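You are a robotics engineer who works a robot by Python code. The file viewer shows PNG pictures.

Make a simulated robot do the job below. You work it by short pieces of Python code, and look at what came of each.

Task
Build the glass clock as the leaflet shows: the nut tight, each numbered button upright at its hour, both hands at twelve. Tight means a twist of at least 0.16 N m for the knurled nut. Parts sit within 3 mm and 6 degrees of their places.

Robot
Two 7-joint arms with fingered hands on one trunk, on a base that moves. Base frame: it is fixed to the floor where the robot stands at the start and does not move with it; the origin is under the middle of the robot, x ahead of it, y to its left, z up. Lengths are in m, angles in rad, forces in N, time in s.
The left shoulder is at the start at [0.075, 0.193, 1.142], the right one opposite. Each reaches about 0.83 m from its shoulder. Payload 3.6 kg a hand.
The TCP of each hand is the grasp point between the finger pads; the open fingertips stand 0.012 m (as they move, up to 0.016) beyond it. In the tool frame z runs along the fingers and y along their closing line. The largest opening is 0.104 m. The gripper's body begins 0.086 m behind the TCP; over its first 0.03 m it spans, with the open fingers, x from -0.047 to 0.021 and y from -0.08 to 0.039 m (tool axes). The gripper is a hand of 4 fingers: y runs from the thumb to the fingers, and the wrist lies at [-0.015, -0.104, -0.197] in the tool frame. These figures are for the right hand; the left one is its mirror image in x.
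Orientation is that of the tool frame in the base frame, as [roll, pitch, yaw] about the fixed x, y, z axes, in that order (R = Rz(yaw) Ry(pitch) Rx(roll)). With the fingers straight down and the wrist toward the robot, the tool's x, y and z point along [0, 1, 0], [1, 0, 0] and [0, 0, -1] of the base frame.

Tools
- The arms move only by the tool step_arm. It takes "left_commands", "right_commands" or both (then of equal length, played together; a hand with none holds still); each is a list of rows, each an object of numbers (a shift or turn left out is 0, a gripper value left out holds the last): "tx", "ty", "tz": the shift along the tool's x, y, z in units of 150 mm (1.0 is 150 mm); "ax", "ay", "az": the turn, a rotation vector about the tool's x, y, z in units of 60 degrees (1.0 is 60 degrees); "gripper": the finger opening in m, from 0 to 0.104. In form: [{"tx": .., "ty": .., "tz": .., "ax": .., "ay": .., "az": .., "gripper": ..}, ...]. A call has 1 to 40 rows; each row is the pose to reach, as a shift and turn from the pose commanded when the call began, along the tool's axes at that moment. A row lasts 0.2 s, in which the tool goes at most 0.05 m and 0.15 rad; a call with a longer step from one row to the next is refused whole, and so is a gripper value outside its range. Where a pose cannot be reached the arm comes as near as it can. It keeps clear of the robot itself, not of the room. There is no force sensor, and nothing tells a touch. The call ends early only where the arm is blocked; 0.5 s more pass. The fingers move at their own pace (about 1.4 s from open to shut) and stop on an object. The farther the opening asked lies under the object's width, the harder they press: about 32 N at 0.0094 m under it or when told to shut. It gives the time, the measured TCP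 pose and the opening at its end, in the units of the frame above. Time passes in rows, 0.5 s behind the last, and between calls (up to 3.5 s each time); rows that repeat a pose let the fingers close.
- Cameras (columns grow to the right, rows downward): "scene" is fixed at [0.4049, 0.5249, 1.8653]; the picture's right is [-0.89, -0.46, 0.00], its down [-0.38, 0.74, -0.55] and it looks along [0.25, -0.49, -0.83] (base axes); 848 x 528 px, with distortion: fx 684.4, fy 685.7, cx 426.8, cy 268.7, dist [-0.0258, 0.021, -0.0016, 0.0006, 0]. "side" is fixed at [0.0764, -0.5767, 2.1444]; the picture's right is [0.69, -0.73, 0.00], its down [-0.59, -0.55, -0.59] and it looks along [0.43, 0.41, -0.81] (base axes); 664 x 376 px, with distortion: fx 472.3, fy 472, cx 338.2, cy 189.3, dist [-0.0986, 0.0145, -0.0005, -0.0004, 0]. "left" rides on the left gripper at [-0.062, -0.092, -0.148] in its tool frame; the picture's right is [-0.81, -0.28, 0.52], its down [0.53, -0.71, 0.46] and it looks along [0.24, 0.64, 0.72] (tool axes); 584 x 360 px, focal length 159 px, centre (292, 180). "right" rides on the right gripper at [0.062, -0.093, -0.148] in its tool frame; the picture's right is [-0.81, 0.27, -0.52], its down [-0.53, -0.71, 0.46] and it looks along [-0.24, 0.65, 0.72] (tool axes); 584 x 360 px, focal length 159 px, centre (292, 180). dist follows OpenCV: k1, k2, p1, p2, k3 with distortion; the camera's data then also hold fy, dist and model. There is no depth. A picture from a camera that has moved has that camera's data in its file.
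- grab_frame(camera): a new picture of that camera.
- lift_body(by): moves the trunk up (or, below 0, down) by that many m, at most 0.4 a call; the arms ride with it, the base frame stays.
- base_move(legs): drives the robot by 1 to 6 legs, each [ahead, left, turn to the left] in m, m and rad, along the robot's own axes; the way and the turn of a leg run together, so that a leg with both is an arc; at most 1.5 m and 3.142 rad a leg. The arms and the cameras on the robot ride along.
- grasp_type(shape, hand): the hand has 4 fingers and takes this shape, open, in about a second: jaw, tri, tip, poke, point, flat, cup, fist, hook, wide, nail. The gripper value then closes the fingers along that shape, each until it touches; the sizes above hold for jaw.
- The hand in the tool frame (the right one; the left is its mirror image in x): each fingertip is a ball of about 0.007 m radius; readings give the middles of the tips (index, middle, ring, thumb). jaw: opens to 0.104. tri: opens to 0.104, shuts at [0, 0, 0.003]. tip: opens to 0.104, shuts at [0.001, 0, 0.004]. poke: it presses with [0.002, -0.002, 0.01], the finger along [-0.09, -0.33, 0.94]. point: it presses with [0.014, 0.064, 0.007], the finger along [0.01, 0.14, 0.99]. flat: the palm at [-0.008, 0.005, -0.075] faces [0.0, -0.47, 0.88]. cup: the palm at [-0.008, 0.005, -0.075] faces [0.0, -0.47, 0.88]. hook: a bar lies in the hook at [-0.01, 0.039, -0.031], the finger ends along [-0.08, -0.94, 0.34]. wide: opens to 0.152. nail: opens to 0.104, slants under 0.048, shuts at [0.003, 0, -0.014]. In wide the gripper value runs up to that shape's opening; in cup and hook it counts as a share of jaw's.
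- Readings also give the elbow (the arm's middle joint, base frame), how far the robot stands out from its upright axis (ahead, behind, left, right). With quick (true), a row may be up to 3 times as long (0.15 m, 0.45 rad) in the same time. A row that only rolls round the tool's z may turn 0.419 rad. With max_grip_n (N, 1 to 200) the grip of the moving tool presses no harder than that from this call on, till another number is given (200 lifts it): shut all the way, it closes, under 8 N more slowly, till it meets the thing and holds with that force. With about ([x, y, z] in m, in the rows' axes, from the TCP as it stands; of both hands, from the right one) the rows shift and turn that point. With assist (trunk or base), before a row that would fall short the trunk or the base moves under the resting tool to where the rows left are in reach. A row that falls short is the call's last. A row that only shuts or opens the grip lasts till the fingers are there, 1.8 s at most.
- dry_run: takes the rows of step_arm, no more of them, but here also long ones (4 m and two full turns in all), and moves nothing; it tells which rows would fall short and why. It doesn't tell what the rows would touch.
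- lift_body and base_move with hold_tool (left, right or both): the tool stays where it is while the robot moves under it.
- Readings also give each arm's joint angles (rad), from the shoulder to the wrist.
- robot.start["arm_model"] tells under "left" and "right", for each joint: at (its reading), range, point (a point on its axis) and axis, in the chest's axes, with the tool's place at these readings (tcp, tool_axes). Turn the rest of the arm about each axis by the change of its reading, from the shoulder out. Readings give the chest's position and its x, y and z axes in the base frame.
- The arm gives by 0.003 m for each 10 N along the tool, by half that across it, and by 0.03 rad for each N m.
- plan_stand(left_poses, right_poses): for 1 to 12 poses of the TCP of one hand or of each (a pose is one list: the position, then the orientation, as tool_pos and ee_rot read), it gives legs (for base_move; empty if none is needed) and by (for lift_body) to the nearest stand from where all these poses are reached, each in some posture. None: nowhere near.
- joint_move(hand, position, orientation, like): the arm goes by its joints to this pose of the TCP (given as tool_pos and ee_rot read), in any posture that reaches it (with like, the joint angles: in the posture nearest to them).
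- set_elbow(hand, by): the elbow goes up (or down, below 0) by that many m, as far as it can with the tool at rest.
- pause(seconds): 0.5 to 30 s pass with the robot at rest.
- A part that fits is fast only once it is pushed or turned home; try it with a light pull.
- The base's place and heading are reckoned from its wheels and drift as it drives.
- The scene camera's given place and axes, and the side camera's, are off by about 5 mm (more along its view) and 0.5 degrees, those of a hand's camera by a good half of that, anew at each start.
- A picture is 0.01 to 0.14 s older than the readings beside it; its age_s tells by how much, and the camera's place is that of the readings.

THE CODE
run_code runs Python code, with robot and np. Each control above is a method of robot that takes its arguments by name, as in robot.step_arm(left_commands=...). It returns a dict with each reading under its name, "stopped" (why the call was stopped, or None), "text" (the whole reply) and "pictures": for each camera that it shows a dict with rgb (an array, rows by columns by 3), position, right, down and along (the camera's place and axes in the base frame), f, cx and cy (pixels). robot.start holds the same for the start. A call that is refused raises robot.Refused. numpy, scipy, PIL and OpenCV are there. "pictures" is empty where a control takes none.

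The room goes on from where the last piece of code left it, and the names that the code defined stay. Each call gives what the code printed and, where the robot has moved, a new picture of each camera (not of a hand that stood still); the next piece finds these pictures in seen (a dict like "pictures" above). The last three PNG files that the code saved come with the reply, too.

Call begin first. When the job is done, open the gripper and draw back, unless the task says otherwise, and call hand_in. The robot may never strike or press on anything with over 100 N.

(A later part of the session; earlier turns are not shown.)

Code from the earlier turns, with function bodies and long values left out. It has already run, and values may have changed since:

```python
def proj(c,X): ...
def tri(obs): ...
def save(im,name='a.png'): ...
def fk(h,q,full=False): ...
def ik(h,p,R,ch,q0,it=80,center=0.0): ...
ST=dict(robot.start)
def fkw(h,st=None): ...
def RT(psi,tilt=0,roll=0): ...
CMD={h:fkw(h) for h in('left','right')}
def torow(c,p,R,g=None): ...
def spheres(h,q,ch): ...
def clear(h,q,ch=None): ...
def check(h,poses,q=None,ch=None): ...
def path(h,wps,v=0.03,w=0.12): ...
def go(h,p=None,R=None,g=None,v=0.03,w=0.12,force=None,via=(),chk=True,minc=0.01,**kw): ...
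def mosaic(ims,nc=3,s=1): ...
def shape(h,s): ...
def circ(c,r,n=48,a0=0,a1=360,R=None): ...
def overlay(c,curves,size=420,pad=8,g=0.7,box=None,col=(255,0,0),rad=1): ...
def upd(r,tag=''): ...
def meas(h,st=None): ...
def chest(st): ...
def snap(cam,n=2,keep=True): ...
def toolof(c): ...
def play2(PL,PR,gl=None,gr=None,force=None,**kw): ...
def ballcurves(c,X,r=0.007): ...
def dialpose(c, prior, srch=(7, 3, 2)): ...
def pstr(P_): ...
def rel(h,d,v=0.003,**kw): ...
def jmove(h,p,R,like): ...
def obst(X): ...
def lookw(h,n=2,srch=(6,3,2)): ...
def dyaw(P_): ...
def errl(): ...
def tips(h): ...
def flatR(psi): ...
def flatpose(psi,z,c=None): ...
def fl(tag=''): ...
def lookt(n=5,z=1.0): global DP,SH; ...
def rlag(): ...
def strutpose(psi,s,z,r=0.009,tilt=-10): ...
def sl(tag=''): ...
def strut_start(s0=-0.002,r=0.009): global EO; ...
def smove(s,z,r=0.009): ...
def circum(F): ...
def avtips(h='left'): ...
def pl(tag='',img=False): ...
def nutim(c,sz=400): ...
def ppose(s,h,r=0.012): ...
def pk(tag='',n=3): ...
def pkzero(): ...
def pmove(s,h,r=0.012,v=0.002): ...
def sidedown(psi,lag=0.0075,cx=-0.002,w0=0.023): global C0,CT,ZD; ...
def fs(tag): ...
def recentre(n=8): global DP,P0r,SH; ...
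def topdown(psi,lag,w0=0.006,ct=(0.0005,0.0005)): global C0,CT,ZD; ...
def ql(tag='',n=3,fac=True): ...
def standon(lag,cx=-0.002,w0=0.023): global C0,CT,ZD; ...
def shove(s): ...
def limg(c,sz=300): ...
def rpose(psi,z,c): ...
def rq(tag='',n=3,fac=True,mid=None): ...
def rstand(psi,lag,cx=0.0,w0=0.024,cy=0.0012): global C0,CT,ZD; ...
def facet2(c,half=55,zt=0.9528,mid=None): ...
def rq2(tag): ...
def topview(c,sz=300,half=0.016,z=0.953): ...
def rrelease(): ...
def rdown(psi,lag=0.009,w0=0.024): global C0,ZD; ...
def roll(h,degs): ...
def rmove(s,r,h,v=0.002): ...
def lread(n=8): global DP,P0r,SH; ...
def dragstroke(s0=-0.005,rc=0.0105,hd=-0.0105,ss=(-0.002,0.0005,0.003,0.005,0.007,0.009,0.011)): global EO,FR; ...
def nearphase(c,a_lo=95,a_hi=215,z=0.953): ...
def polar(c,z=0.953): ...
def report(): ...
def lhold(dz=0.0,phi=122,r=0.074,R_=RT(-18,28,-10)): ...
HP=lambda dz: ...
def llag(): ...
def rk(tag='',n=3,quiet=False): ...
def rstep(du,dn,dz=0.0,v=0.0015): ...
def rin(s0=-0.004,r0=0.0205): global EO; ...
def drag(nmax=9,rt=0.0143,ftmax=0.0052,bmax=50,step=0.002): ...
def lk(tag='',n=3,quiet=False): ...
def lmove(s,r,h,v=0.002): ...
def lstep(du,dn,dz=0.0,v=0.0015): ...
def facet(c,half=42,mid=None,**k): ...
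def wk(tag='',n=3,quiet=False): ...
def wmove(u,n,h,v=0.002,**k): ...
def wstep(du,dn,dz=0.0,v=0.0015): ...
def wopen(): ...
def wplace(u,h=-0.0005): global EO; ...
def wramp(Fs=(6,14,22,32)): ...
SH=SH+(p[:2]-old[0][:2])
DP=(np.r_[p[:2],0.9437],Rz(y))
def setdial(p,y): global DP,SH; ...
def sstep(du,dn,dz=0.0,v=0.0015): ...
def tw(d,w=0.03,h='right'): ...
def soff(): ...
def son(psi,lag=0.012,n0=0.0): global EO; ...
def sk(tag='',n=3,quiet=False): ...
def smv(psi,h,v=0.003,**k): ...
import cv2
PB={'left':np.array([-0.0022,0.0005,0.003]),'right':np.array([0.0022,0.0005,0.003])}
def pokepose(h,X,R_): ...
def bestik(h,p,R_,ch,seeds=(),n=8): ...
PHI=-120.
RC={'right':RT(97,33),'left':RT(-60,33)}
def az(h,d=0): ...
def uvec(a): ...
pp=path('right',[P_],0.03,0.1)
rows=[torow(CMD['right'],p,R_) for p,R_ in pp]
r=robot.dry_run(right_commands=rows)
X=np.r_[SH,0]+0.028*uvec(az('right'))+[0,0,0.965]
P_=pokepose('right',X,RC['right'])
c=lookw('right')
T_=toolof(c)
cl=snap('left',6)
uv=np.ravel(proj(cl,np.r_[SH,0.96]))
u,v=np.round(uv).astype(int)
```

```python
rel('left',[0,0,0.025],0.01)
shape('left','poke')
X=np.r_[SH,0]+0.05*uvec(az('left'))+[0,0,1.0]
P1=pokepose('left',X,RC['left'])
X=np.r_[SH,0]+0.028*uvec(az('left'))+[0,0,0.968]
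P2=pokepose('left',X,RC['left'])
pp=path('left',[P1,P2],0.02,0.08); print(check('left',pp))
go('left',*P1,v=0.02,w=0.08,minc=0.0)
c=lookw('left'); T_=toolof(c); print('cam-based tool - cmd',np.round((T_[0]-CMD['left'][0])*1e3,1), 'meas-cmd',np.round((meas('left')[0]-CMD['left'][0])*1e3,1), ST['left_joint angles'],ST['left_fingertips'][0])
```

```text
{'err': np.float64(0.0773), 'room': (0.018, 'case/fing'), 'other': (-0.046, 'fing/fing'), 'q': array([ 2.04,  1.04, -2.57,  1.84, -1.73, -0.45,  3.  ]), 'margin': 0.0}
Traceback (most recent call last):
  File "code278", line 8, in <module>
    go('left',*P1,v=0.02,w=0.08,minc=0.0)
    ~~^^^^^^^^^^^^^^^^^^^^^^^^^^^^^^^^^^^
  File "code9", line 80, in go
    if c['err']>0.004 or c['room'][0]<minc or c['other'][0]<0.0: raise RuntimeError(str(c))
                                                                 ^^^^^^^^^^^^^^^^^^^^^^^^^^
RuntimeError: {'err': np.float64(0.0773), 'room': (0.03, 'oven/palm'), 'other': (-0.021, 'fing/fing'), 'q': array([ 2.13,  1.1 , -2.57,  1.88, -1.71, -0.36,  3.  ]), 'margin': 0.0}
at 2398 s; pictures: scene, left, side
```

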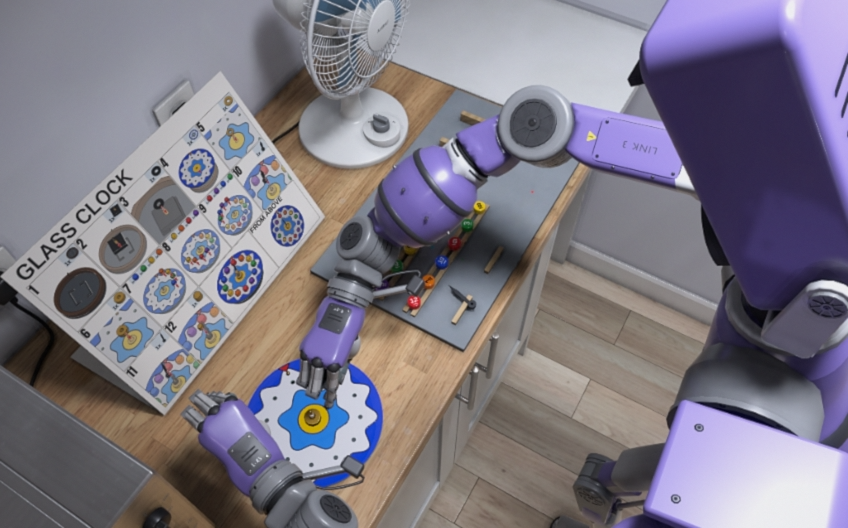

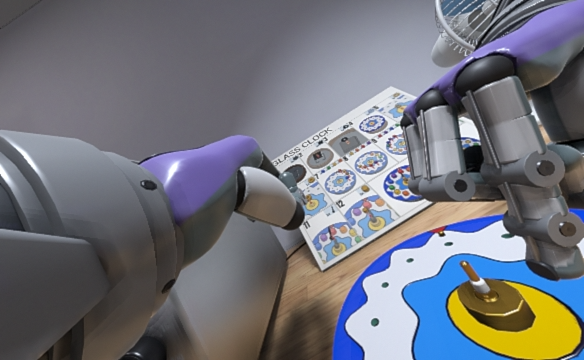

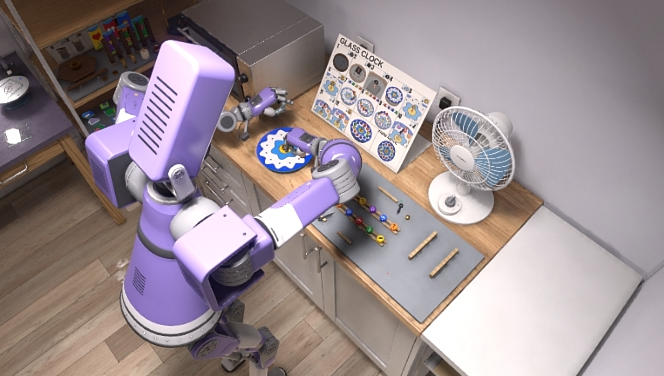

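```python
def dry(h,pp):
    r=robot.dry_run(**{h+'_commands':[torow(CMD[h],p,R_) for p,R_ in pp][-40:]}); return r['text'][:400]
print(dry('left',path('left',[P1],0.02,0.08)))
q0=np.array(ST['left_joint angles']); print(q0)
ch=chest(ST)
for m,q in bestik('left',*P1,ch,[q0,[0.67,0.98,-0.67,1.57,-0.84,0.69,1.7],[1.3,1.07,-1.76,1.41,0.51,0.84,0.64]],n=6):
    # straight joint path
    cl_=[clear('left',q0+(q-q0)*s,ch) for s in np.linspace(0,1,11)]
    print(round(m,2),np.round(q,2),min(c[0] for c in cl_),min(c[1] for c in cl_))
```

```text
every row is in reach
left fingertips at the last pose, as now bent (base frame): [[0.728, 0.324, 1.002], [0.719, 0.358, 1.036], [0.729, 0.374, 1.042], [0.705, 0.343, 1.037]]
[ 1.592  1.154 -1.984  1.796 -1.112 -0.768  2.545]
1.03 [ 0.84  1.05 -0.7   1.49 -0.83  0.82  1.79] (-0.017, 'oven/fore') (0.019, 'fing/fing')
1.03 [ 0.96  1.1  -0.91  1.49 -0.67  0.75  1.7 ] (-0.016, 'oven/fore') (0.019, 'fing/fing')
1.03 [ 1.38  1.17 -1.51  1.49 -0.26  0.66  1.42] (-0.016, 'oven/fore') (0.019, 'fing/fing')
0.77 [ 1.59  1.17 -1.8   1.49 -0.05  0.65  1.28] (-0.016, 'oven/fore') (0.019, 'fing/fing')
0.55 [ 0.64  0.44  0.21  1.49 -1.66  1.46  2.02] (-0.024, 'oven/fore') (0.019, 'fing/fing')
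0.19 [ 1.98 -0.01  2.37  1.49  2.04  1.81  0.56] (-0.016, 'oven/fore') (0.019, 'fing/fing')
0.14 [ 1.98  1.07 -2.37  1.49 -2.72 -0.69 -2.19] (-0.022, 'oven/cam') (0.019, 'fing/fing')
at 2398 s; pictures: scene, side
```

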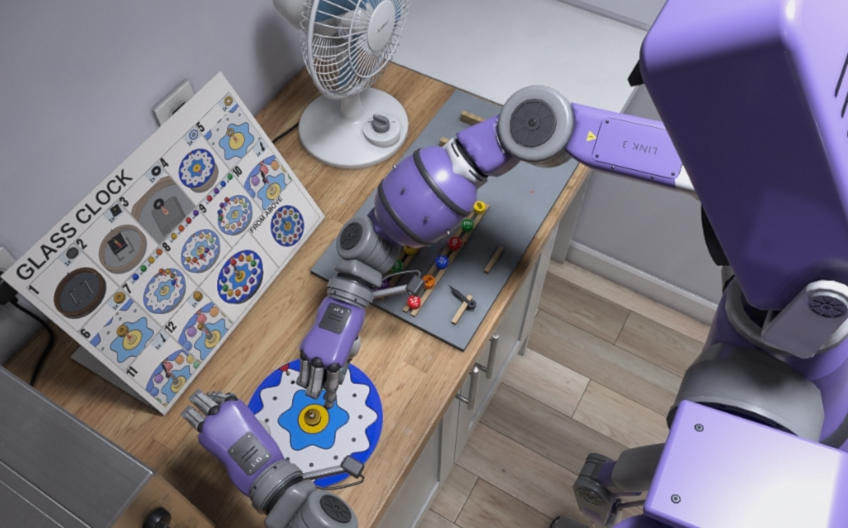

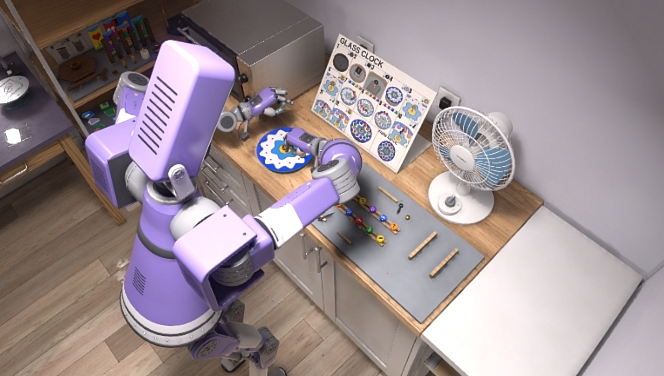

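```python
sp=spheres('left',q0,ch); print(type(sp),len(sp),sp[0])
def clr2(h,q,ch,skip=('case','counter','mat')):
    out=[]
    for s in spheres(h,q,ch):
        d,nm_=obst(np.array(s[0]))
        if nm_ not in skip: out.append((round(float(d-s[1]),3),nm_+'/'+s[2]))
    return min(out) if out else None
for ps in (-40,-46,-52):
  for tl in (22,28,34):
    X=np.r_[SH,0]+0.03*uvec(az('left'))+[0,0,0.97]
    r_=bestik('left',*pokepose('left',X,RT(ps,tl)),ch,[[0.96,1.1,-0.91,1.49,-0.67,0.75,1.7]],n=0)
    print(ps,tl,np.round(r_[0][1],2),clr2('left',r_[0][1],ch),clear('left',r_[0][1],ch)[1])
```

```text
<class 'tuple'> 3 [[0.6104 0.3351 1.0477]
 [0.7088 0.3881 1.0802]
 [0.7788 0.3691 1.0964]
 [0.6416 0.4063 1.068 ]
 [0.5856 0.4214 1.0672]
 [0.5852 0.4216 1.0671]
 [0.5372 0.4565 1.1085]
 [0.4892 0.4914 1.1499]
 [0.4412 0.5263 1.1913]
 [0.3932 0.5612 1.2327]
 [0.3211 0.424  1.2563]]
Traceback (most recent call last):
  File "code280", line 12, in <module>
    print(ps,tl,np.round(r_[0][1],2),clr2('left',r_[0][1],ch),clear('left',r_[0][1],ch)[1])
                                     ~~~~^^^^^^^^^^^^^^^^^^^^
  File "code280", line 5, in clr2
    d,nm_=obst(np.array(s[0]))
    ^^^^^
ValueError: too many values to unpack (expected 2)
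at 2398 s; pictures: none, as the robot has not moved
```

```python
print(sp[1],sp[2]); print(obst(sp[0]))
```

```text
[0.028 0.045 0.035 0.045 0.05  0.06  0.065 0.075 0.06  0.055 0.055] ['cam', 'palm', 'fing', 'hand', 'wr', 'fore', 'fore', 'fore', 'fore', 'fore', 'upper']
{'counter': array([0.1277, 0.1602, 0.1764, 0.148 , 0.1472, 0.1471, 0.1893, 0.2392, 0.2942, 0.3521, 0.4096]), 'oven': array([0.1772, 0.0805, 0.0909, 0.0974, 0.1256, 0.1259, 0.1565, 0.2008, 0.2497, 0.3034, 0.3845]), 'fan': array([0.5539, 0.5514, 0.5101, 0.5965, 0.6362, 0.6366, 0.6866, 0.7398, 0.7956, 0.8536, 0.8012]), 'leaflet': array([0.3189, 0.2495, 0.1962, 0.3033, 0.3531, 0.3534, 0.4204, 0.4885, 0.5574, 0.6268, 0.6745]), 'case': array([0.0728, 0.1052, 0.1215, 0.097 , 0.1183, 0.1184, 0.1886, 0.2599, 0.3316, 0.4035, 0.416 ]), 'mat': array([0.2926, 0.3537, 0.3429, 0.3665, 0.3806, 0.3807, 0.429 , 0.4831, 0.5415, 0.6029, 0.5381]), 'wall': array([1.1639, 1.2248, 1.2114, 1.2376, 1.2483, 1.2484, 1.2795, 1.3105, 1.3416, 1.3726, 1.2297])}
at 2398 s; pictures: none, as the robot has not moved
```

```python
def clr2(h,q,ch,skip=('case','counter','mat')):
    C_,r_,n_=spheres(h,q,ch); ob=obst(C_)
    return min((round(float((d-r_).min()),3),k+'/'+n_[int(np.argmin(d-r_))]) for k,d in ob.items() if k not in skip)
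for ps in (-40,-46,-52):
  for tl in (22,28,34):
    X=np.r_[SH,0]+0.03*uvec(az('left'))+[0,0,0.97]
    r_=bestik('left',*pokepose('left',X,RT(ps,tl)),ch,[[0.96,1.1,-0.91,1.49,-0.67,0.75,1.7]],n=0)
    print(ps,tl,np.round(r_[0][1],2),clr2('left',r_[0][1],ch),clear('left',r_[0][1],ch)[1])
```

```text
-40 22 [ 1.2   1.22 -1.34  1.84 -1.68  0.26  2.92] (0.05, 'oven/fore') (-0.009, 'fing/fing')
-40 28 [ 1.33  1.24 -1.57  1.83 -0.87  0.06  2.13] (0.055, 'oven/fore') (-0.007, 'fing/fing')
-40 34 [ 0.83  1.2  -1.01  1.81 -0.65  0.13  1.77] (0.06, 'oven/fore') (-0.005, 'fing/fing')
-46 22 [ 1.32  1.21 -1.46  1.76 -1.14  0.29  2.37] (0.032, 'oven/fore') (-0.01, 'fing/fing')
-46 28 [ 1.07  1.21 -1.21  1.75 -0.87  0.27  2.02] (0.036, 'oven/fore') (-0.008, 'fing/fing')
-46 34 [ 0.81  1.17 -0.94  1.72 -0.64  0.31  1.71] (0.041, 'oven/fore') (-0.006, 'fing/fing')
-52 22 [ 1.19  1.17 -1.26  1.69 -1.01  0.46  2.15] (0.014, 'oven/fore') (-0.012, 'fing/fing')
-52 28 [ 1.    1.16 -1.09  1.66 -0.81  0.45  1.9 ] (0.017, 'oven/fore') (-0.009, 'fing/fing')
-52 34 [ 0.83  1.13 -0.91  1.63 -0.63  0.48  1.66] (0.022, 'oven/fore') (-0.007, 'fing/fing')
at 2398 s; pictures: none, as the robot has not moved
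```

```python
PHI=-92.
RC={'right':RT(90,45),'left':RT(-47,45)}
def bpos(h,r,z,d=0): return np.r_[SH,0]+r*uvec(az(h,d))+[0,0,z]
PR=pokepose('right',bpos('right',0.035,0.972),RC['right'])
pp=path('right',[PR],0.01,0.06); print(check('right',pp)); print(dry('right',pp)[:60])
go('right',*PR,v=0.01,w=0.06,chk=False)
PLa=pokepose('left',bpos('left',0.05,1.0),RT(-30,45))
PLb=pokepose('left',bpos('left',0.04,0.985),RC['left'])
pp=path('left',[PLa],0.015,0.06); print(check('left',pp)); print(dry('left',pp)[:60])
go('left',*PLa,v=0.015,w=0.06,chk=False)
print(ST['left_joint angles'],clr2('left',np.array(ST['left_joint angles']),chest(ST)))
pp=path('left',[PLb],0.01,0.05); print(check('left',pp)); print(dry('left',pp)[:60])
```

```text
{'err': np.float64(0.0), 'room': (0.017, 'case/fing'), 'other': (0.065, 'fing/palm'), 'q': array([ 1.66,  0.19, -2.19,  1.08, -2.46, -0.8 , -2.37]), 'margin': 0.38}
every row is in reach
right fingertips at the last pose, as 
{'err': np.float64(0.0), 'room': (0.039, 'case/palm'), 'other': (0.055, 'fing/fing'), 'q': array([ 1.35,  1.36, -1.76,  1.94, -1.53, -0.46,  2.78]), 'margin': 0.22}
every row is in reach
left fingertips at the last pose, as n
[1.604, 1.34, -2.063, 1.946, -1.496, -0.52, 2.789] (0.072, 'oven/palm')
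{'err': np.float64(0.0348), 'room': (0.023, 'case/palm'), 'other': (0.026, 'fing/fing'), 'q': array([ 1.96,  1.15, -2.57,  1.85, -1.7 , -0.71,  3.  ]), 'margin': 0.0}
left hand would fall short: row 4, 5, 6 (row 4: joint 3, 7 a
at 2401 s; pictures: scene, right, left, side
```

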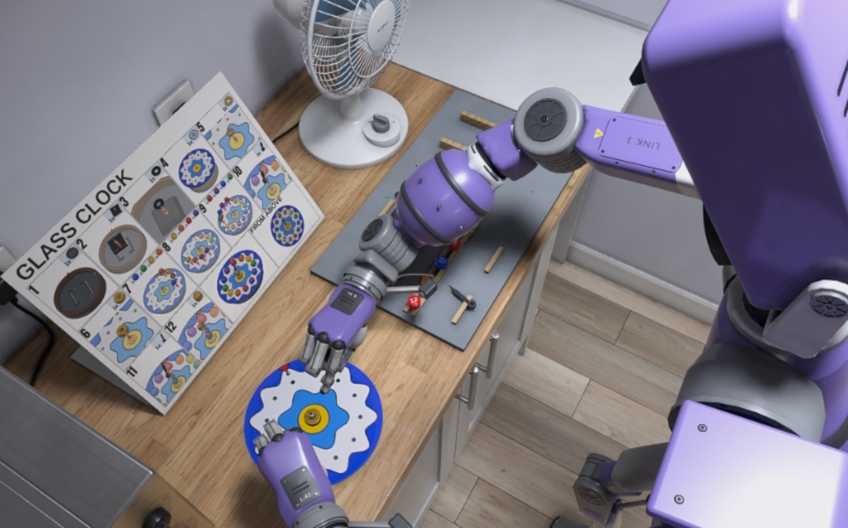

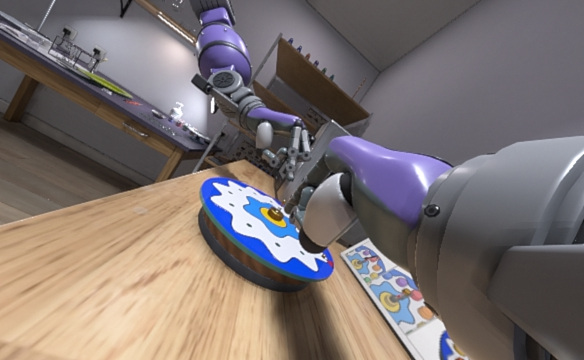

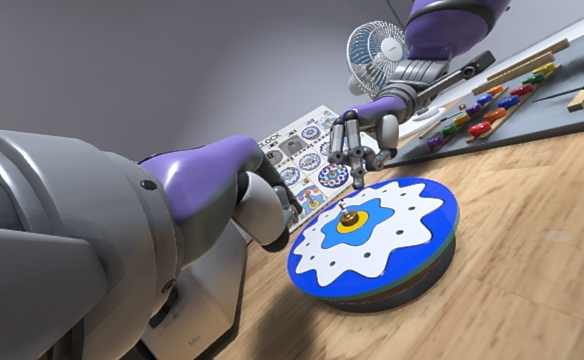

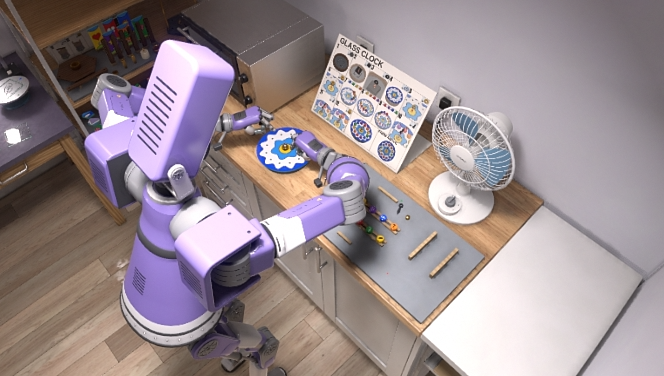

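```python
ch=chest(ST); print(ST['left_elbow'])
for q3 in (-1.7,-1.3,-1.0,-0.7):
    q,e,m=ik('left',*CMD['left'],ch,np.array([1.6+(q3+2.06)*-0.72,1.3,q3,1.9,-1.2,-0.3,2.4]),it=100)
    print(np.round(q,2),round(e,4),np.round(spheres('left',q,ch)[0][9],3))
upd(robot.set_elbow(hand='left',by=-0.07))
print(ST['text'][:200]); print(ST['left_joint angles'],ST['left_elbow'])
pp=path('left',[PLb],0.01,0.05); print(check('left',pp)); print(dry('left',pp)[:160])
```

```text
[0.3325, 0.5853, 1.2446]
[ 1.24  1.36 -1.64  1.94 -1.54 -0.43  2.78] 0.0 [0.326 0.586 1.225]
[ 0.92  1.35 -1.27  1.94 -1.58 -0.36  2.77] 0.0 [0.314 0.586 1.209]
[ 0.68  1.33 -0.99  1.94 -1.62 -0.29  2.78] 0.0001 [0.304 0.584 1.195]
[ 0.46  1.28 -0.73  1.94 -1.7  -0.21  2.81] 0.0001 [0.292 0.58  1.176]
t: 2403.2
left_tool_pos: [0.6986, 0.3377, 1.0031]
left_ee_rot: [2.363, 0.0, 1.067]
left_grip_width: 0.0002
left_shape: poke
left_fingertips: [[-0.0024, -0.0005, 0.0028], [0.0087, -0.0034, -0.0462], [0
[0.44, 1.281, -0.695, 1.957, -1.688, -0.204, 2.796] [0.2825, 0.5802, 1.178]
{'err': np.float64(0.0351), 'room': (0.023, 'case/palm'), 'other': (0.027, 'fing/fing'), 'q': array([ 1.97,  1.16, -2.57,  1.85, -1.71, -0.71,  3.  ]), 'margin': 0.0}
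left hand would fall short: row 3, 4, 5, 6 (row 3: joint 7 at its end (1 is at the shoulder); short by 0.005 m and 0.087 rad; another posture of the arm reaches
at 2403 s; pictures: scene, side
```

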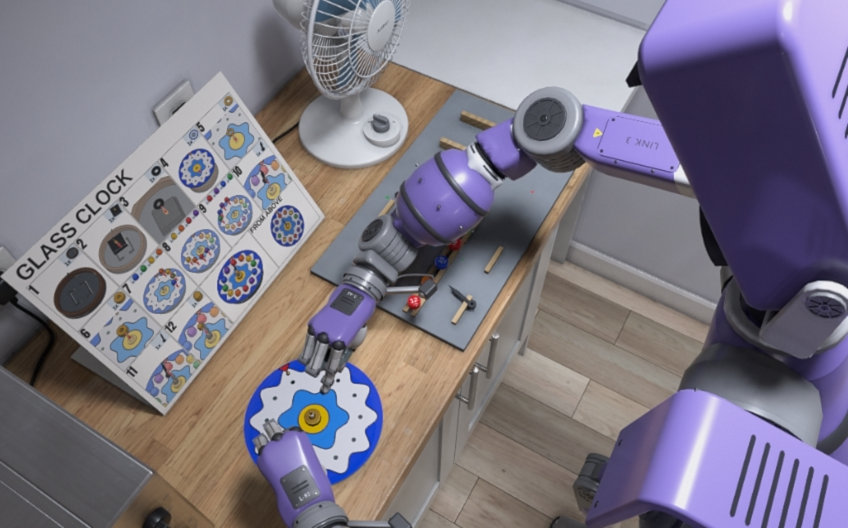

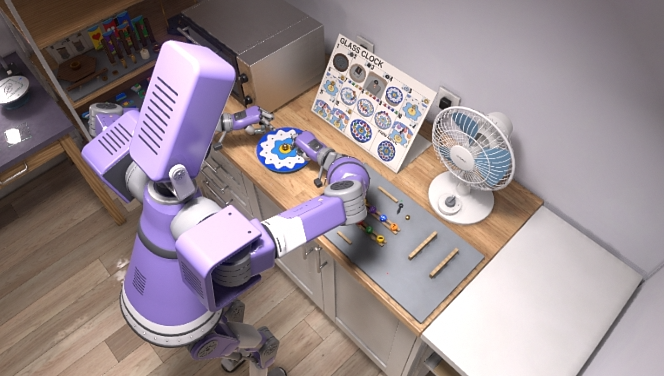

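```python
def jpath(h,q1,n=15,ch=None):
    ch=ch or chest(ST); q0=np.array(ST[h+'_joint angles']); out=[]
    for s in np.linspace(0,1,n):
        q=q0+(q1-q0)*s; p,R_=fk(h,q)[:2]; pw=ch[0]+ch[1]@p
        out.append((pw,clear(h,q,ch),clr2(h,q,ch)))
    return out
PLc=pokepose('left',bpos('left',0.05,1.01),RC['left'])
ch=chest(ST)
for seed in ([0.5,1.1,-0.6,1.75,-0.5,0.3,1.5],[0.8,1.17,-0.94,1.72,-0.3,0.31,1.3]):
    q1,e,m=ik('left',*PLc,ch,np.array(seed),it=100); print(np.round(q1,2),e,m)
    jp=jpath('left',q1)
    print(np.round([j[0] for j in jp][::2],3).tolist(), min(j[1][0] for j in jp),min(j[1][1] for j in jp),min(j[2] for j in jp))
print(PLc[0])
```

```text
[ 0.41  1.14 -0.44  1.73 -0.42  0.49  1.44] 4.2926927224796924e-05 0.7874016557929391
[[0.704, 0.33, 1.003], [0.709, 0.343, 0.988], [0.71, 0.35, 0.976], [0.709, 0.351, 0.969], [0.707, 0.349, 0.969], [0.705, 0.343, 0.976], [0.704, 0.337, 0.99], [0.706, 0.332, 1.012]] (0.019, 'case/fing') (0.054, 'fing/fing') (0.042, 'oven/hand')
[ 0.57  1.24 -0.69  1.73 -0.1   0.46  1.19] 9.260384234141563e-05 0.7870526533032649
[[0.704, 0.33, 1.003], [0.707, 0.345, 0.984], [0.705, 0.352, 0.969], [0.702, 0.353, 0.961], [0.698, 0.349, 0.961], [0.697, 0.342, 0.969], [0.699, 0.336, 0.986], [0.706, 0.332, 1.012]] (0.011, 'case/fing') (0.053, 'fing/fing') (0.042, 'oven/hand')
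[0.706  0.332  1.0118]
at 2403 s; pictures: none, as the robot has not moved
```

```python
rel('left',[0,0,0.045],0.015)
PLc=pokepose('left',bpos('left',0.05,1.05),RC['left'])
ch=chest(ST)
q1,e,m=ik('left',*PLc,ch,np.array([0.5,1.1,-0.6,1.75,-0.5,0.3,1.5]),it=100); jp=jpath('left',q1)
print(np.round(q1,2),min(j[0][2] for j in jp),min(j[1][0] for j in jp),min(j[1][1] for j in jp),min(j[2] for j in jp))
assert min(j[0][2] for j in jp)>0.995 and min(j[2] for j in jp)[0]>0.025
jmove('left',*PLc,list(q1))
print(ST['left_joint angles'])
PL=pokepose('left',bpos('left',0.035,0.972),RC['left'])
pp=path('left',[PL],0.012,0.05); print(check('left',pp))
go('left',*PL,v=0.012,chk=False)
for h in ('left','right'):
    c=lookw(h); T_=toolof(c); print(h,'cam-based tool - cmd',np.round((T_[0]-CMD[h][0])*1e3,1), 'meas-cmd',np.round((meas(h)[0]-CMD[h][0])*1e3,1), ST[h+'_joint angles'],ST[h+'_fingertips'][0])
```

```text
[ 0.45  1.23 -0.44  1.81 -0.39  0.44  1.51] 1.0224161343544775 (0.041, 'oven/hand') (0.065, 'fing/fing') (0.041, 'oven/hand')
[0.478, 1.239, -0.475, 1.803, -0.389, 0.442, 1.518]
{'err': np.float64(0.0), 'room': (0.011, 'case/palm'), 'other': (0.036, 'fing/fing'), 'q': array([ 0.41,  1.06, -0.49,  1.67, -0.43,  0.48,  1.35]), 'margin': 0.84}
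left cam-based tool - cmd [-1.8 -0.2  0.6] meas-cmd [-0.2 -0.7  0. ] [0.407, 1.052, -0.487, 1.674, -0.419, 0.48, 1.347] [-0.0024, -0.0005, 0.0028]
right cam-based tool - cmd [-0.8 -1.9  2.7] meas-cmd [ 1.6 -1.   2.2] [1.644, 0.213, -2.131, 1.096, -2.532, -0.773, -2.33] [0.0029, 0.0017, 0.0027]
at 2408 s; pictures: scene, left, side
```

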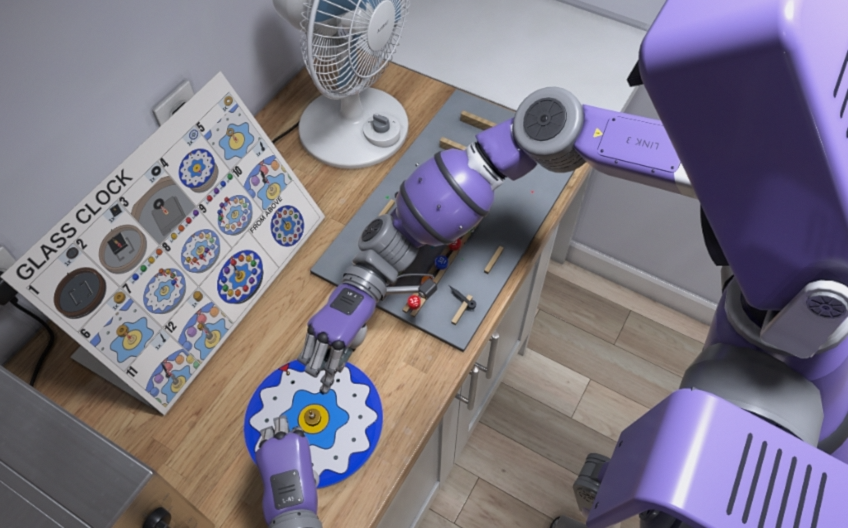

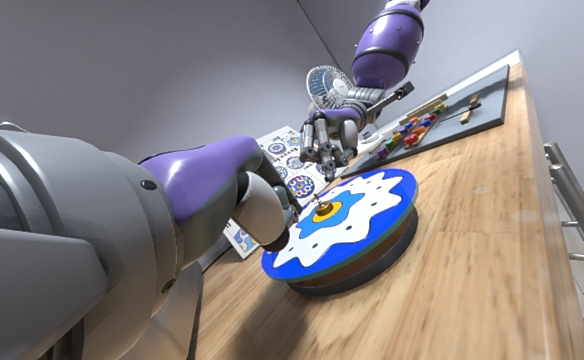

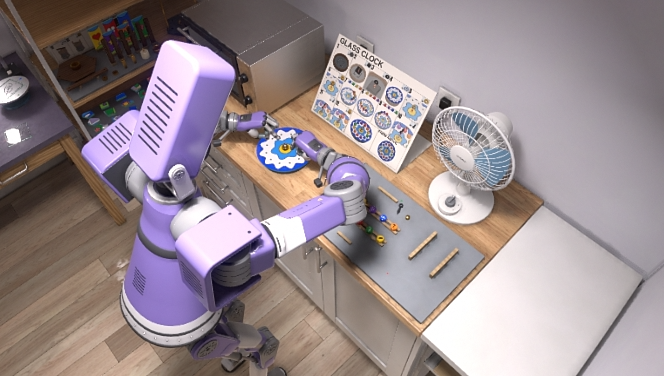

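```python
HS=('left','right')
COFF={};CE0={};CT0={}
def czero():
    for h in HS:
        c=lookw(h,3); T_=toolof(c); m=meas(h)
        COFF[h]=T_[0]-m[0]; CE0[h]=CMD[h][0]-m[0]; CT0[h]=avtips(h).copy()
czero()
CS={}
def cmove(r,z,d=0,v=0.002,dr=(0,0),dd=(0,0),dz=(0,0),n=None):
    # commanded ball places in polar form about SH (true frame)
    tg={}
    for i,h in enumerate(HS):
        tg[h]=np.array([r+dr[i],z+dz[i],d+dd[i]])
    st={h:CS.get(h) for h in HS}
    def pose(h,x):
        X=np.r_[CSH,0]+x[0]*uvec(az(h,x[2]))+[0,0,x[1]]
        return (X-RC[h]@CT0[h][0]-COFF[h]+CE0[h],RC[h])
    if st['left'] is None:
        PL_=path('left',[pose('left',tg['left'])],v,0.05); PR_=path('right',[pose('right',tg['right'])],v,0.05)
    else:
        n=n or max(1,int(np.ceil(max(np.linalg.norm(pose(h,tg[h])[0]-pose(h,st[h])[0]) for h in HS)/v)))
        PL_,PR_=[[pose(h,st[h]+(tg[h]-st[h])*k/n) for k in range(1,n+1)] for h in HS]
    play2(PL_,PR_); CS.update(tg)
CSH=SH.copy()
CLOG=[]
def ck(tag=''):
    s=tag
    for h in HS:
        m=meas(h); tp=avtips(h); B=m[0]+m[1]@tp[0]+COFF[h]
        d=B[:2]-CSH; a=np.degrees(np.arctan2(d[1],d[0])); u=uvec(a); t=uvec(a-90)
        lag=CMD[h][0]-m[0]-CE0[h]
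        s+=' | %s r%.1f a%.0f h%.1f lag in%.1f cw%.1f dn%.1f tip%s th%.1f'%(h[0],np.linalg.norm(d)*1e3,a,(B[2]-0.9437)*1e3,-lag@u*1e3,lag@t*1e3,-lag[2]*1e3,np.round((tp[0]-CT0[h][0])*1e3,1).tolist(),np.linalg.norm(tp[3]-CT0[h][3])*1e3)
    CLOG.append(s); print(s)
cmove(0.024,0.958,v=0.004); ck('hover')
czero(); print({h:np.round(COFF[h]*1e3,1) for h in HS},{h:np.round(CE0[h]*1e3,1) for h in HS})
for z in (0.954,0.952,0.950,0.9485):
    cmove(0.024,z); ck('%.4f'%z)
```

```text
hover | l r24.1 a90 h13.1 lag in0.1 cw0.7 dn-1.3 tip[0.0, 0.0, 0.0] th0.0 | r r23.6 a-93 h13.4 lag in-0.4 cw-0.6 dn-0.9 tip[0.0, 0.0, 0.0] th0.0
{'left': array([-0.3,  1.3,  0.9]), 'right': array([-1.2, -0.6,  1.8])} {'left': array([0.9, 0.6, 1.2]), 'right': array([-1. ,  0.6, -1.4])}
0.9540 | l r24.8 a86 h10.7 lag in0.8 cw-0.8 dn0.4 tip[0.0, 0.0, 0.0] th0.0 | r r23.6 a-92 h9.4 lag in-0.4 cw0.2 dn-0.9 tip[0.0, 0.0, 0.0] th0.0
0.9520 | l r24.8 a89 h9.1 lag in0.8 cw0.4 dn0.8 tip[0.0, 0.0, 0.0] th1.0 | r r24.8 a-91 h9.3 lag in0.8 cw0.3 dn1.0 tip[0.0, 0.0, 0.0] th0.0
0.9500 | l r23.8 a87 h8.0 lag in-0.2 cw-0.6 dn1.7 tip[0.0, 0.0, 0.0] th1.0 | r r25.9 a-91 h7.0 lag in1.6 cw-0.6 dn1.3 tip[-0.9, -0.7, 0.2] th0.0
0.9485 | l r24.9 a90 h6.3 lag in0.9 cw0.6 dn1.5 tip[0.0, 0.0, 0.0] th1.0 | r r25.6 a-91 h6.8 lag in1.3 cw-0.5 dn2.6 tip[-0.9, -0.7, 0.2] th1.8
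at 2412 s; pictures: scene, right, left, side
```

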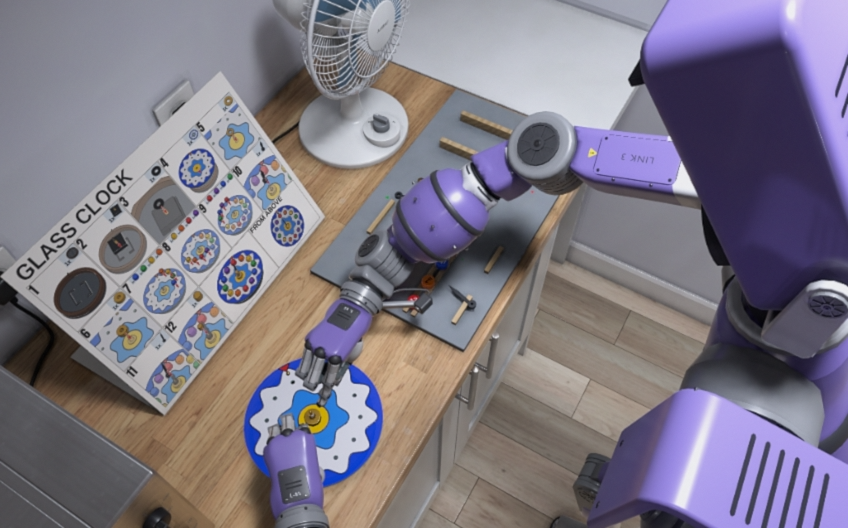

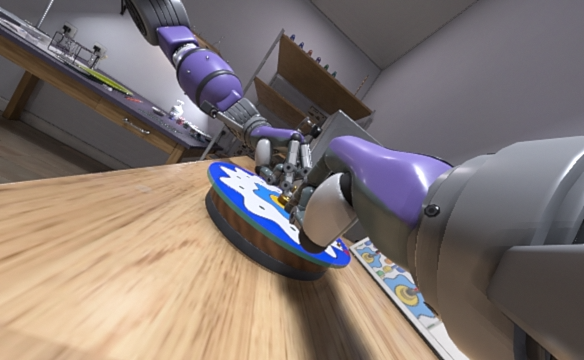

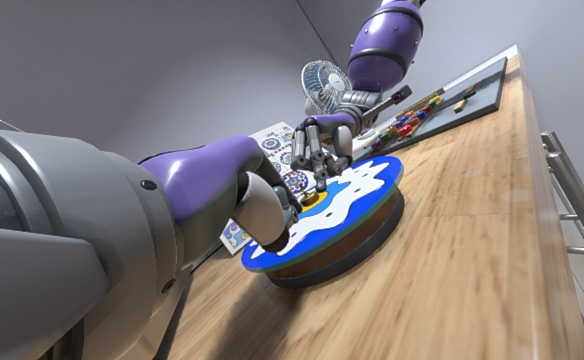

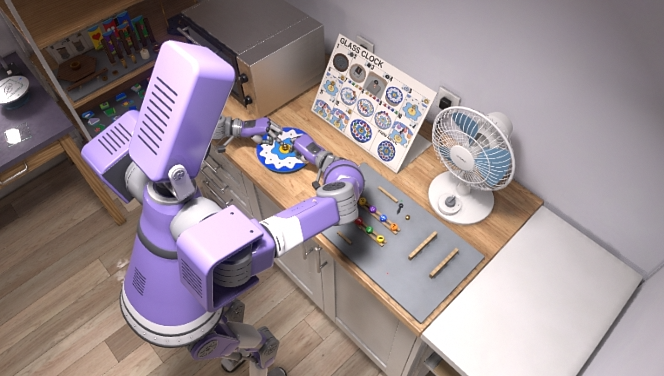

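```python
def zoom(c,X,hw=70,hh=50,s=5,g=0.75):
    u,v=np.round(np.ravel(proj(c,X))).astype(int)
    im=np.clip(c['rgb'],0,255).astype(np.uint8)
    im=cv2.copyMakeBorder(im,200,200,200,200,cv2.BORDER_CONSTANT)
    im=cv2.resize(im[v+200-hh:v+200+hh,u+200-hw:u+200+hw],None,fx=s,fy=s,interpolation=cv2.INTER_CUBIC)
    return (255*(im/255.)**g).astype(np.uint8)
cl,cr_=lookw('left',6),lookw('right',6)
save(np.hstack([zoom(cl,np.r_[SH,0.955],70,55),zoom(cr_,np.r_[SH,0.955],70,55)]),'a.png')
print(avtips('left'),avtips('right'))
```

```text
[[-0.0024 -0.0005  0.0028]
 [ 0.009  -0.0039 -0.0466]
 [ 0.0247 -0.0069 -0.0549]
 [-0.0063 -0.0042 -0.0409]] [[ 0.002   0.001   0.0029]
 [-0.0091 -0.0044 -0.0482]
 [-0.0245 -0.0081 -0.0545]
 [ 0.0069 -0.0039 -0.0409]]
at 2412 s; pictures: a.png
```

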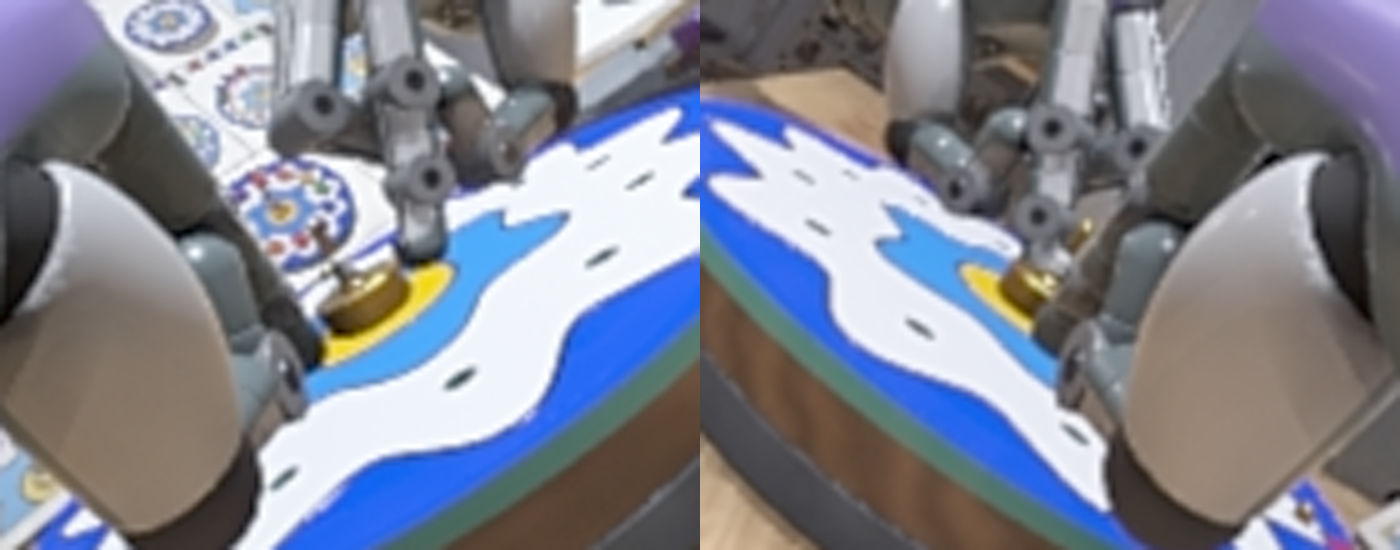

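```python
def unz(c,X,pt,hw=70,hh=55,s=5):
    u,v=np.round(np.ravel(proj(c,X))).astype(int)
    return np.array([u-hw+(pt[0]+0.5)/s-0.5,v-hh+(pt[1]+0.5)/s-0.5])
X=np.r_[SH,0.955]
print(tri([(cr_,unz(cr_,X,(1172-700,485))),(cl,unz(cl,X,(553,100)))]))
print(tri([(cl,unz(cl,X,(190,490))),(cr_,unz(cr_,X,(912-700,135)))]))
for h,c in (('left',cl),('right',cr_)):
    T_=toolof(c); B=T_[0]+T_[1]@avtips(h)[0]; print(h,np.round(B,4),np.round(np.linalg.norm(B[:2]-SH)*1e3,1),np.round((T_[0]-CMD[h][0])*1e3,1))
cs=[(cl,'right'),(cr_,'left')]
ims=[]
for c,h in cs:
    T_=toolof(cr_ if h=='right' else cl); B=T_[0]+T_[1]@avtips(h)[0]
    ims.append(overlay(c,ballcurves(c,np.array([B]))+[circ(np.r_[SH,0.9437],0.0114),circ(np.r_[SH,0.953],0.0114)],size=600,pad=25))
save(mosaic(ims,2),'a.png')
```

```text
(array([0.7048, 0.179 , 0.9557]), [array([-0.1,  0.1]), array([-0., -0.])])
(array([0.6574, 0.3544, 0.9578]), [array([-0.8, -0.8]), array([-0.3,  0.3])])
left [0.7058 0.3022 0.9494] 23.5 [-0.6  0.2  0.7]
right [0.704  0.2535 0.9499] 25.2 [-0.6 -2.   5.2]
at 2412 s; pictures: a.png
```

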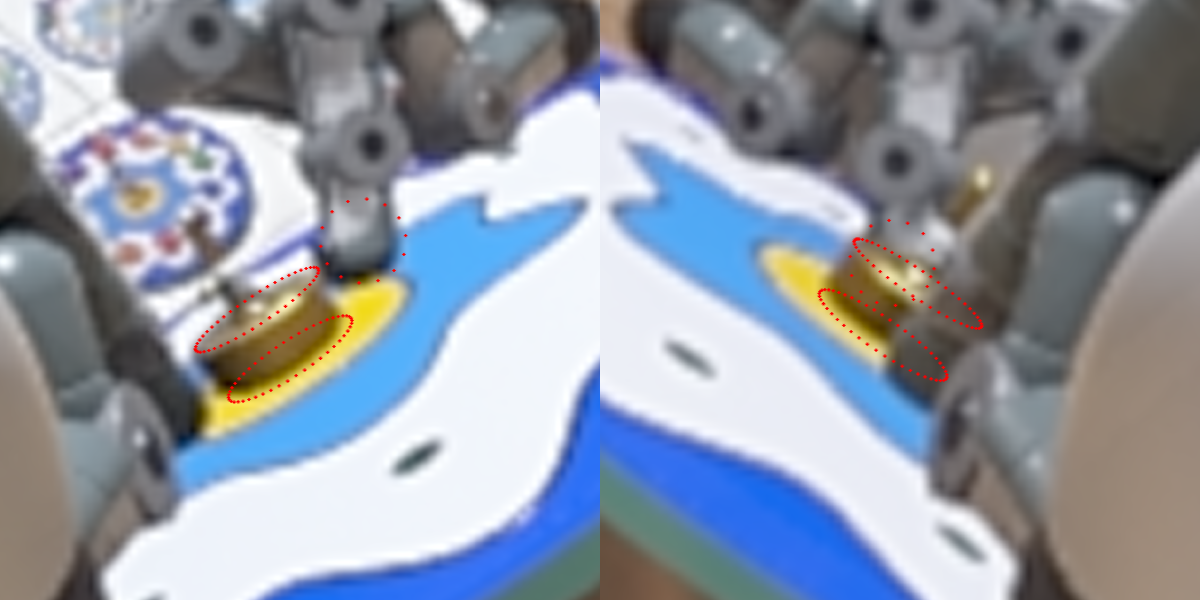

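```python
cmove(0.024,0.958,v=0.004)
RC={'right':RT(90,39),'left':RT(-47,39)}
CS.clear(); cmove(0.024,0.958,v=0.004)
CC0={}
def czero(zs=(0.9565,0.9555,0.9545,0.9555,0.9545),r=0.023):
    A={h:[] for h in HS}
    for i,z in enumerate(zs):
        cmove(r+0.0005*(i%2),z)
        for h in HS:
            c=lookw(h,1); A[h].append((toolof(c)[0]-CMD[h][0],meas(h)[0]-CMD[h][0],fkw(h)[0]-CMD[h][0],avtips(h)))
    for h in HS:
        a=[np.array([x[k] for x in A[h]]) for k in range(4)]
        print(h,*[ (np.round(x.mean(0)*1e3,1),np.round(x.std(0)*1e3,2)) for x in a[:3]])
        CE0[h]=-a[1].mean(0); COFF[h]=a[0].mean(0)-a[1].mean(0); CC0[h]=-a[2].mean(0)
        CT0[h]=a[3].mean(0); CT0[h][0]=PB[h]
czero()
```

```text
left (array([-0.6,  0.6, -0.2]), array([0.22, 0.16, 0.31])) (array([ 0.1,  0.1, -0.9]), array([0.39, 0.34, 0.68])) (array([ 1.2,  1. , -0.9]), array([0.37, 0.12, 0.33]))
right (array([-0.2, -1.6,  2.8]), array([0.46, 0.31, 0.09])) (array([ 1. , -1. ,  1.9]), array([0.76, 0.62, 0.75])) (array([ 1.8, -0.3,  2.1]), array([0.62, 0.15, 0.11]))
at 2417 s; pictures: scene, right, left, side
```

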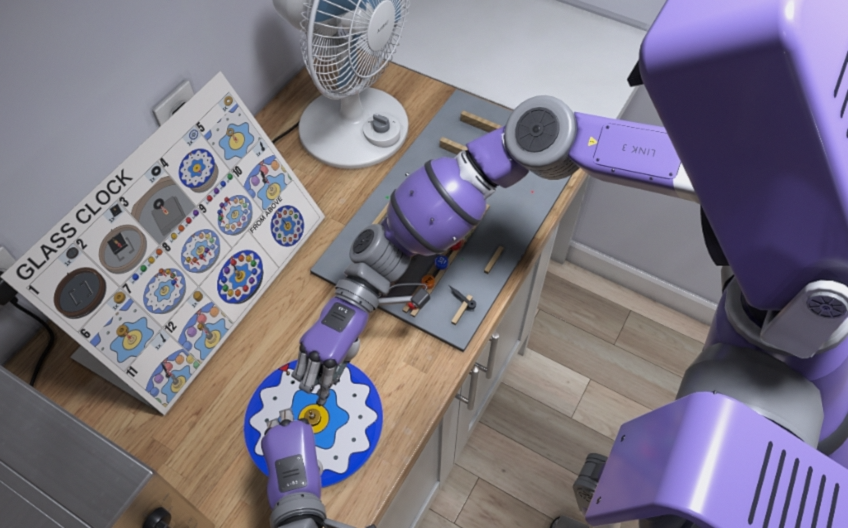

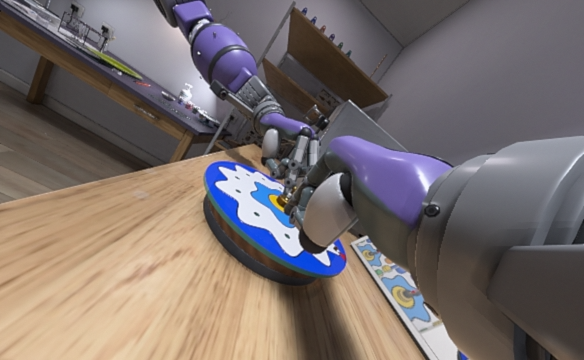

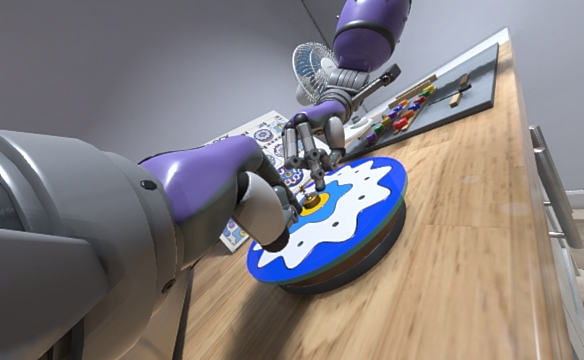

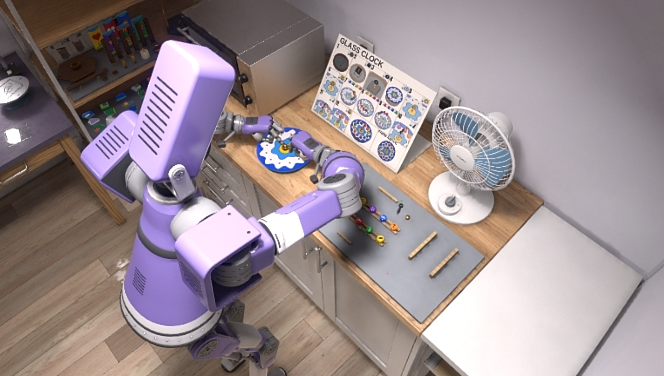

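```python
def scn():
    c=snap('scene',2); return dialpose(c,DP)
S0_=scn(); print(pstr(S0_))
def ck(tag='',sc=True):
    s=tag; out={}
    for h in HS:
        c=lookw(h,1); T_=toolof(c); tp=avtips(h); B=T_[0]+T_[1]@tp[0]
        d=B[:2]-CSH; a=np.degrees(np.arctan2(d[1],d[0])); u=uvec(a); t=uvec(a-90)
        lj=CMD[h][0]-fkw(h)[0]-CC0[h]; lc=CMD[h][0]-T_[0]-CE0[h]+COFF[h]
        f3=lambda l:np.round([-l@u*1e3,l@t*1e3,-l[2]*1e3],1).tolist()
        s+='\n   %s r%.1f a%.0f h%.1f lagJ%s lagC%s tip%s'%(h[0],np.linalg.norm(d)*1e3,a,(B[2]-0.9437)*1e3,f3(lj),f3(lc),np.round((tp[0]-CT0[h][0])*1e3,1).tolist())
        out[h]=dict(r=np.linalg.norm(d),a=a,h=B[2]-0.9437,lj=np.array(f3(lj)),lc=np.array(f3(lc)),c=c)
    if sc:
        S1=scn(); out['mv']=(S1[0]-S0_[0])[:2]*1e3; out['yaw']=dyaw(S1)-dyaw(S0_)
        s+=' clock %s %.1f'%(np.round(out['mv'],1),out['yaw'])
    print(s); return out
cmove(0.023,0.9490); o1=ck('dn')
for r in (0.020,0.017,0.014):
    cmove(r,0.9485); o1=ck('r%.3f'%r)
    if max(o1[h]['h'] for h in HS)>0.009: break
```

```text
[0.7042 0.279  0.9434] yaw -29.89 tilt [ 0.1  -0.01]
dn
   l r23.3 a92 h6.2 lagJ[-0.2, 1.1, 0.9] lagC[-0.2, 0.7, 1.4] tip[-0.2, -1.0, -0.2]
   r r22.8 a-89 h6.6 lagJ[0.4, 0.6, 1.3] lagC[0.6, 0.5, 1.3] tip[-0.5, 0.6, 0.5] clock [ 0.1 -0.1] 0.0
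r0.020
   l r20.8 a91 h5.7 lagJ[0.5, 0.7, 1.3] lagC[0.3, 0.4, 1.4] tip[-0.2, -1.0, -0.2]
   r r22.7 a-89 h5.2 lagJ[0.9, 0.2, 1.4] lagC[1.3, 0.8, 1.2] tip[-0.3, -1.6, -0.2] clock [ 0.1 -0.1] 0.0
r0.017
   l r20.4 a91 h5.4 lagJ[2.6, 0.4, 1.6] lagC[2.9, 0.2, 1.1] tip[-0.2, -1.0, -0.2]
   r r18.4 a-88 h6.1 lagJ[0.9, -0.1, 1.5] lagC[1.8, 0.2, 1.6] tip[-0.9, 0.1, 0.5] clock [ 0.1 -0.1] 0.0
r0.014
   l r19.9 a89 h5.7 lagJ[5.7, -0.8, 2.2] lagC[5.4, -0.5, 1.4] tip[-0.2, -1.0, -0.2]
   r r18.1 a-87 h5.0 lagJ[2.6, -0.7, 1.4] lagC[3.3, 0.3, 1.4] tip[-1.1, -1.4, 0.4] clock [ 0.1 -0.2] 0.0
at 2421 s; pictures: scene, right, left, side
```

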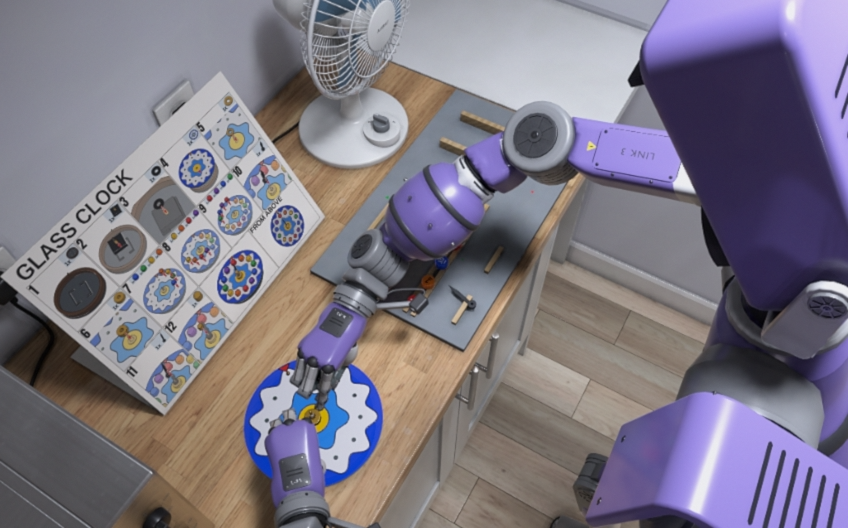

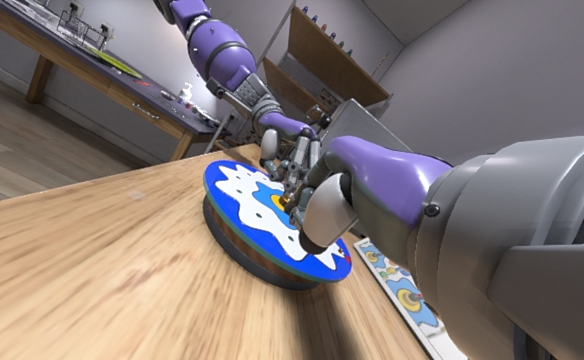

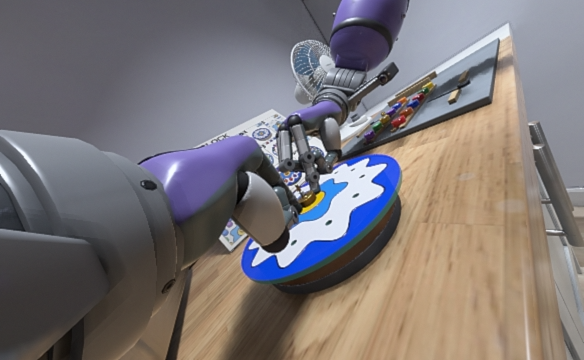

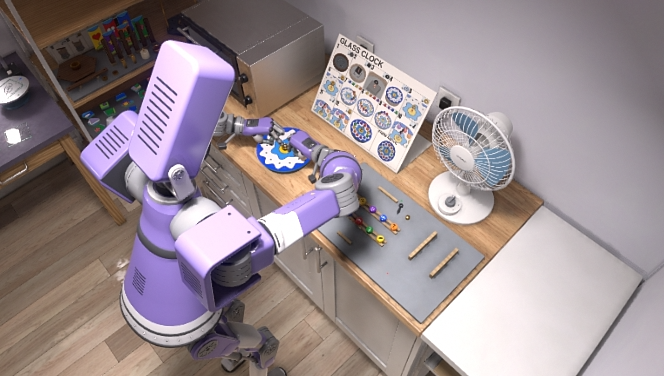

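```python
cl,cr_,cs_=lookw('left',6),lookw('right',6),snap('scene',8)
X=np.r_[SH,0.952]
save(np.hstack([zoom(cl,X,28,28,9),zoom(cr_,X,28,28,9),zoom(cs_,X,28,28,9)]),'a.png')
```

```text
at 2421 s; pictures: a.png
```

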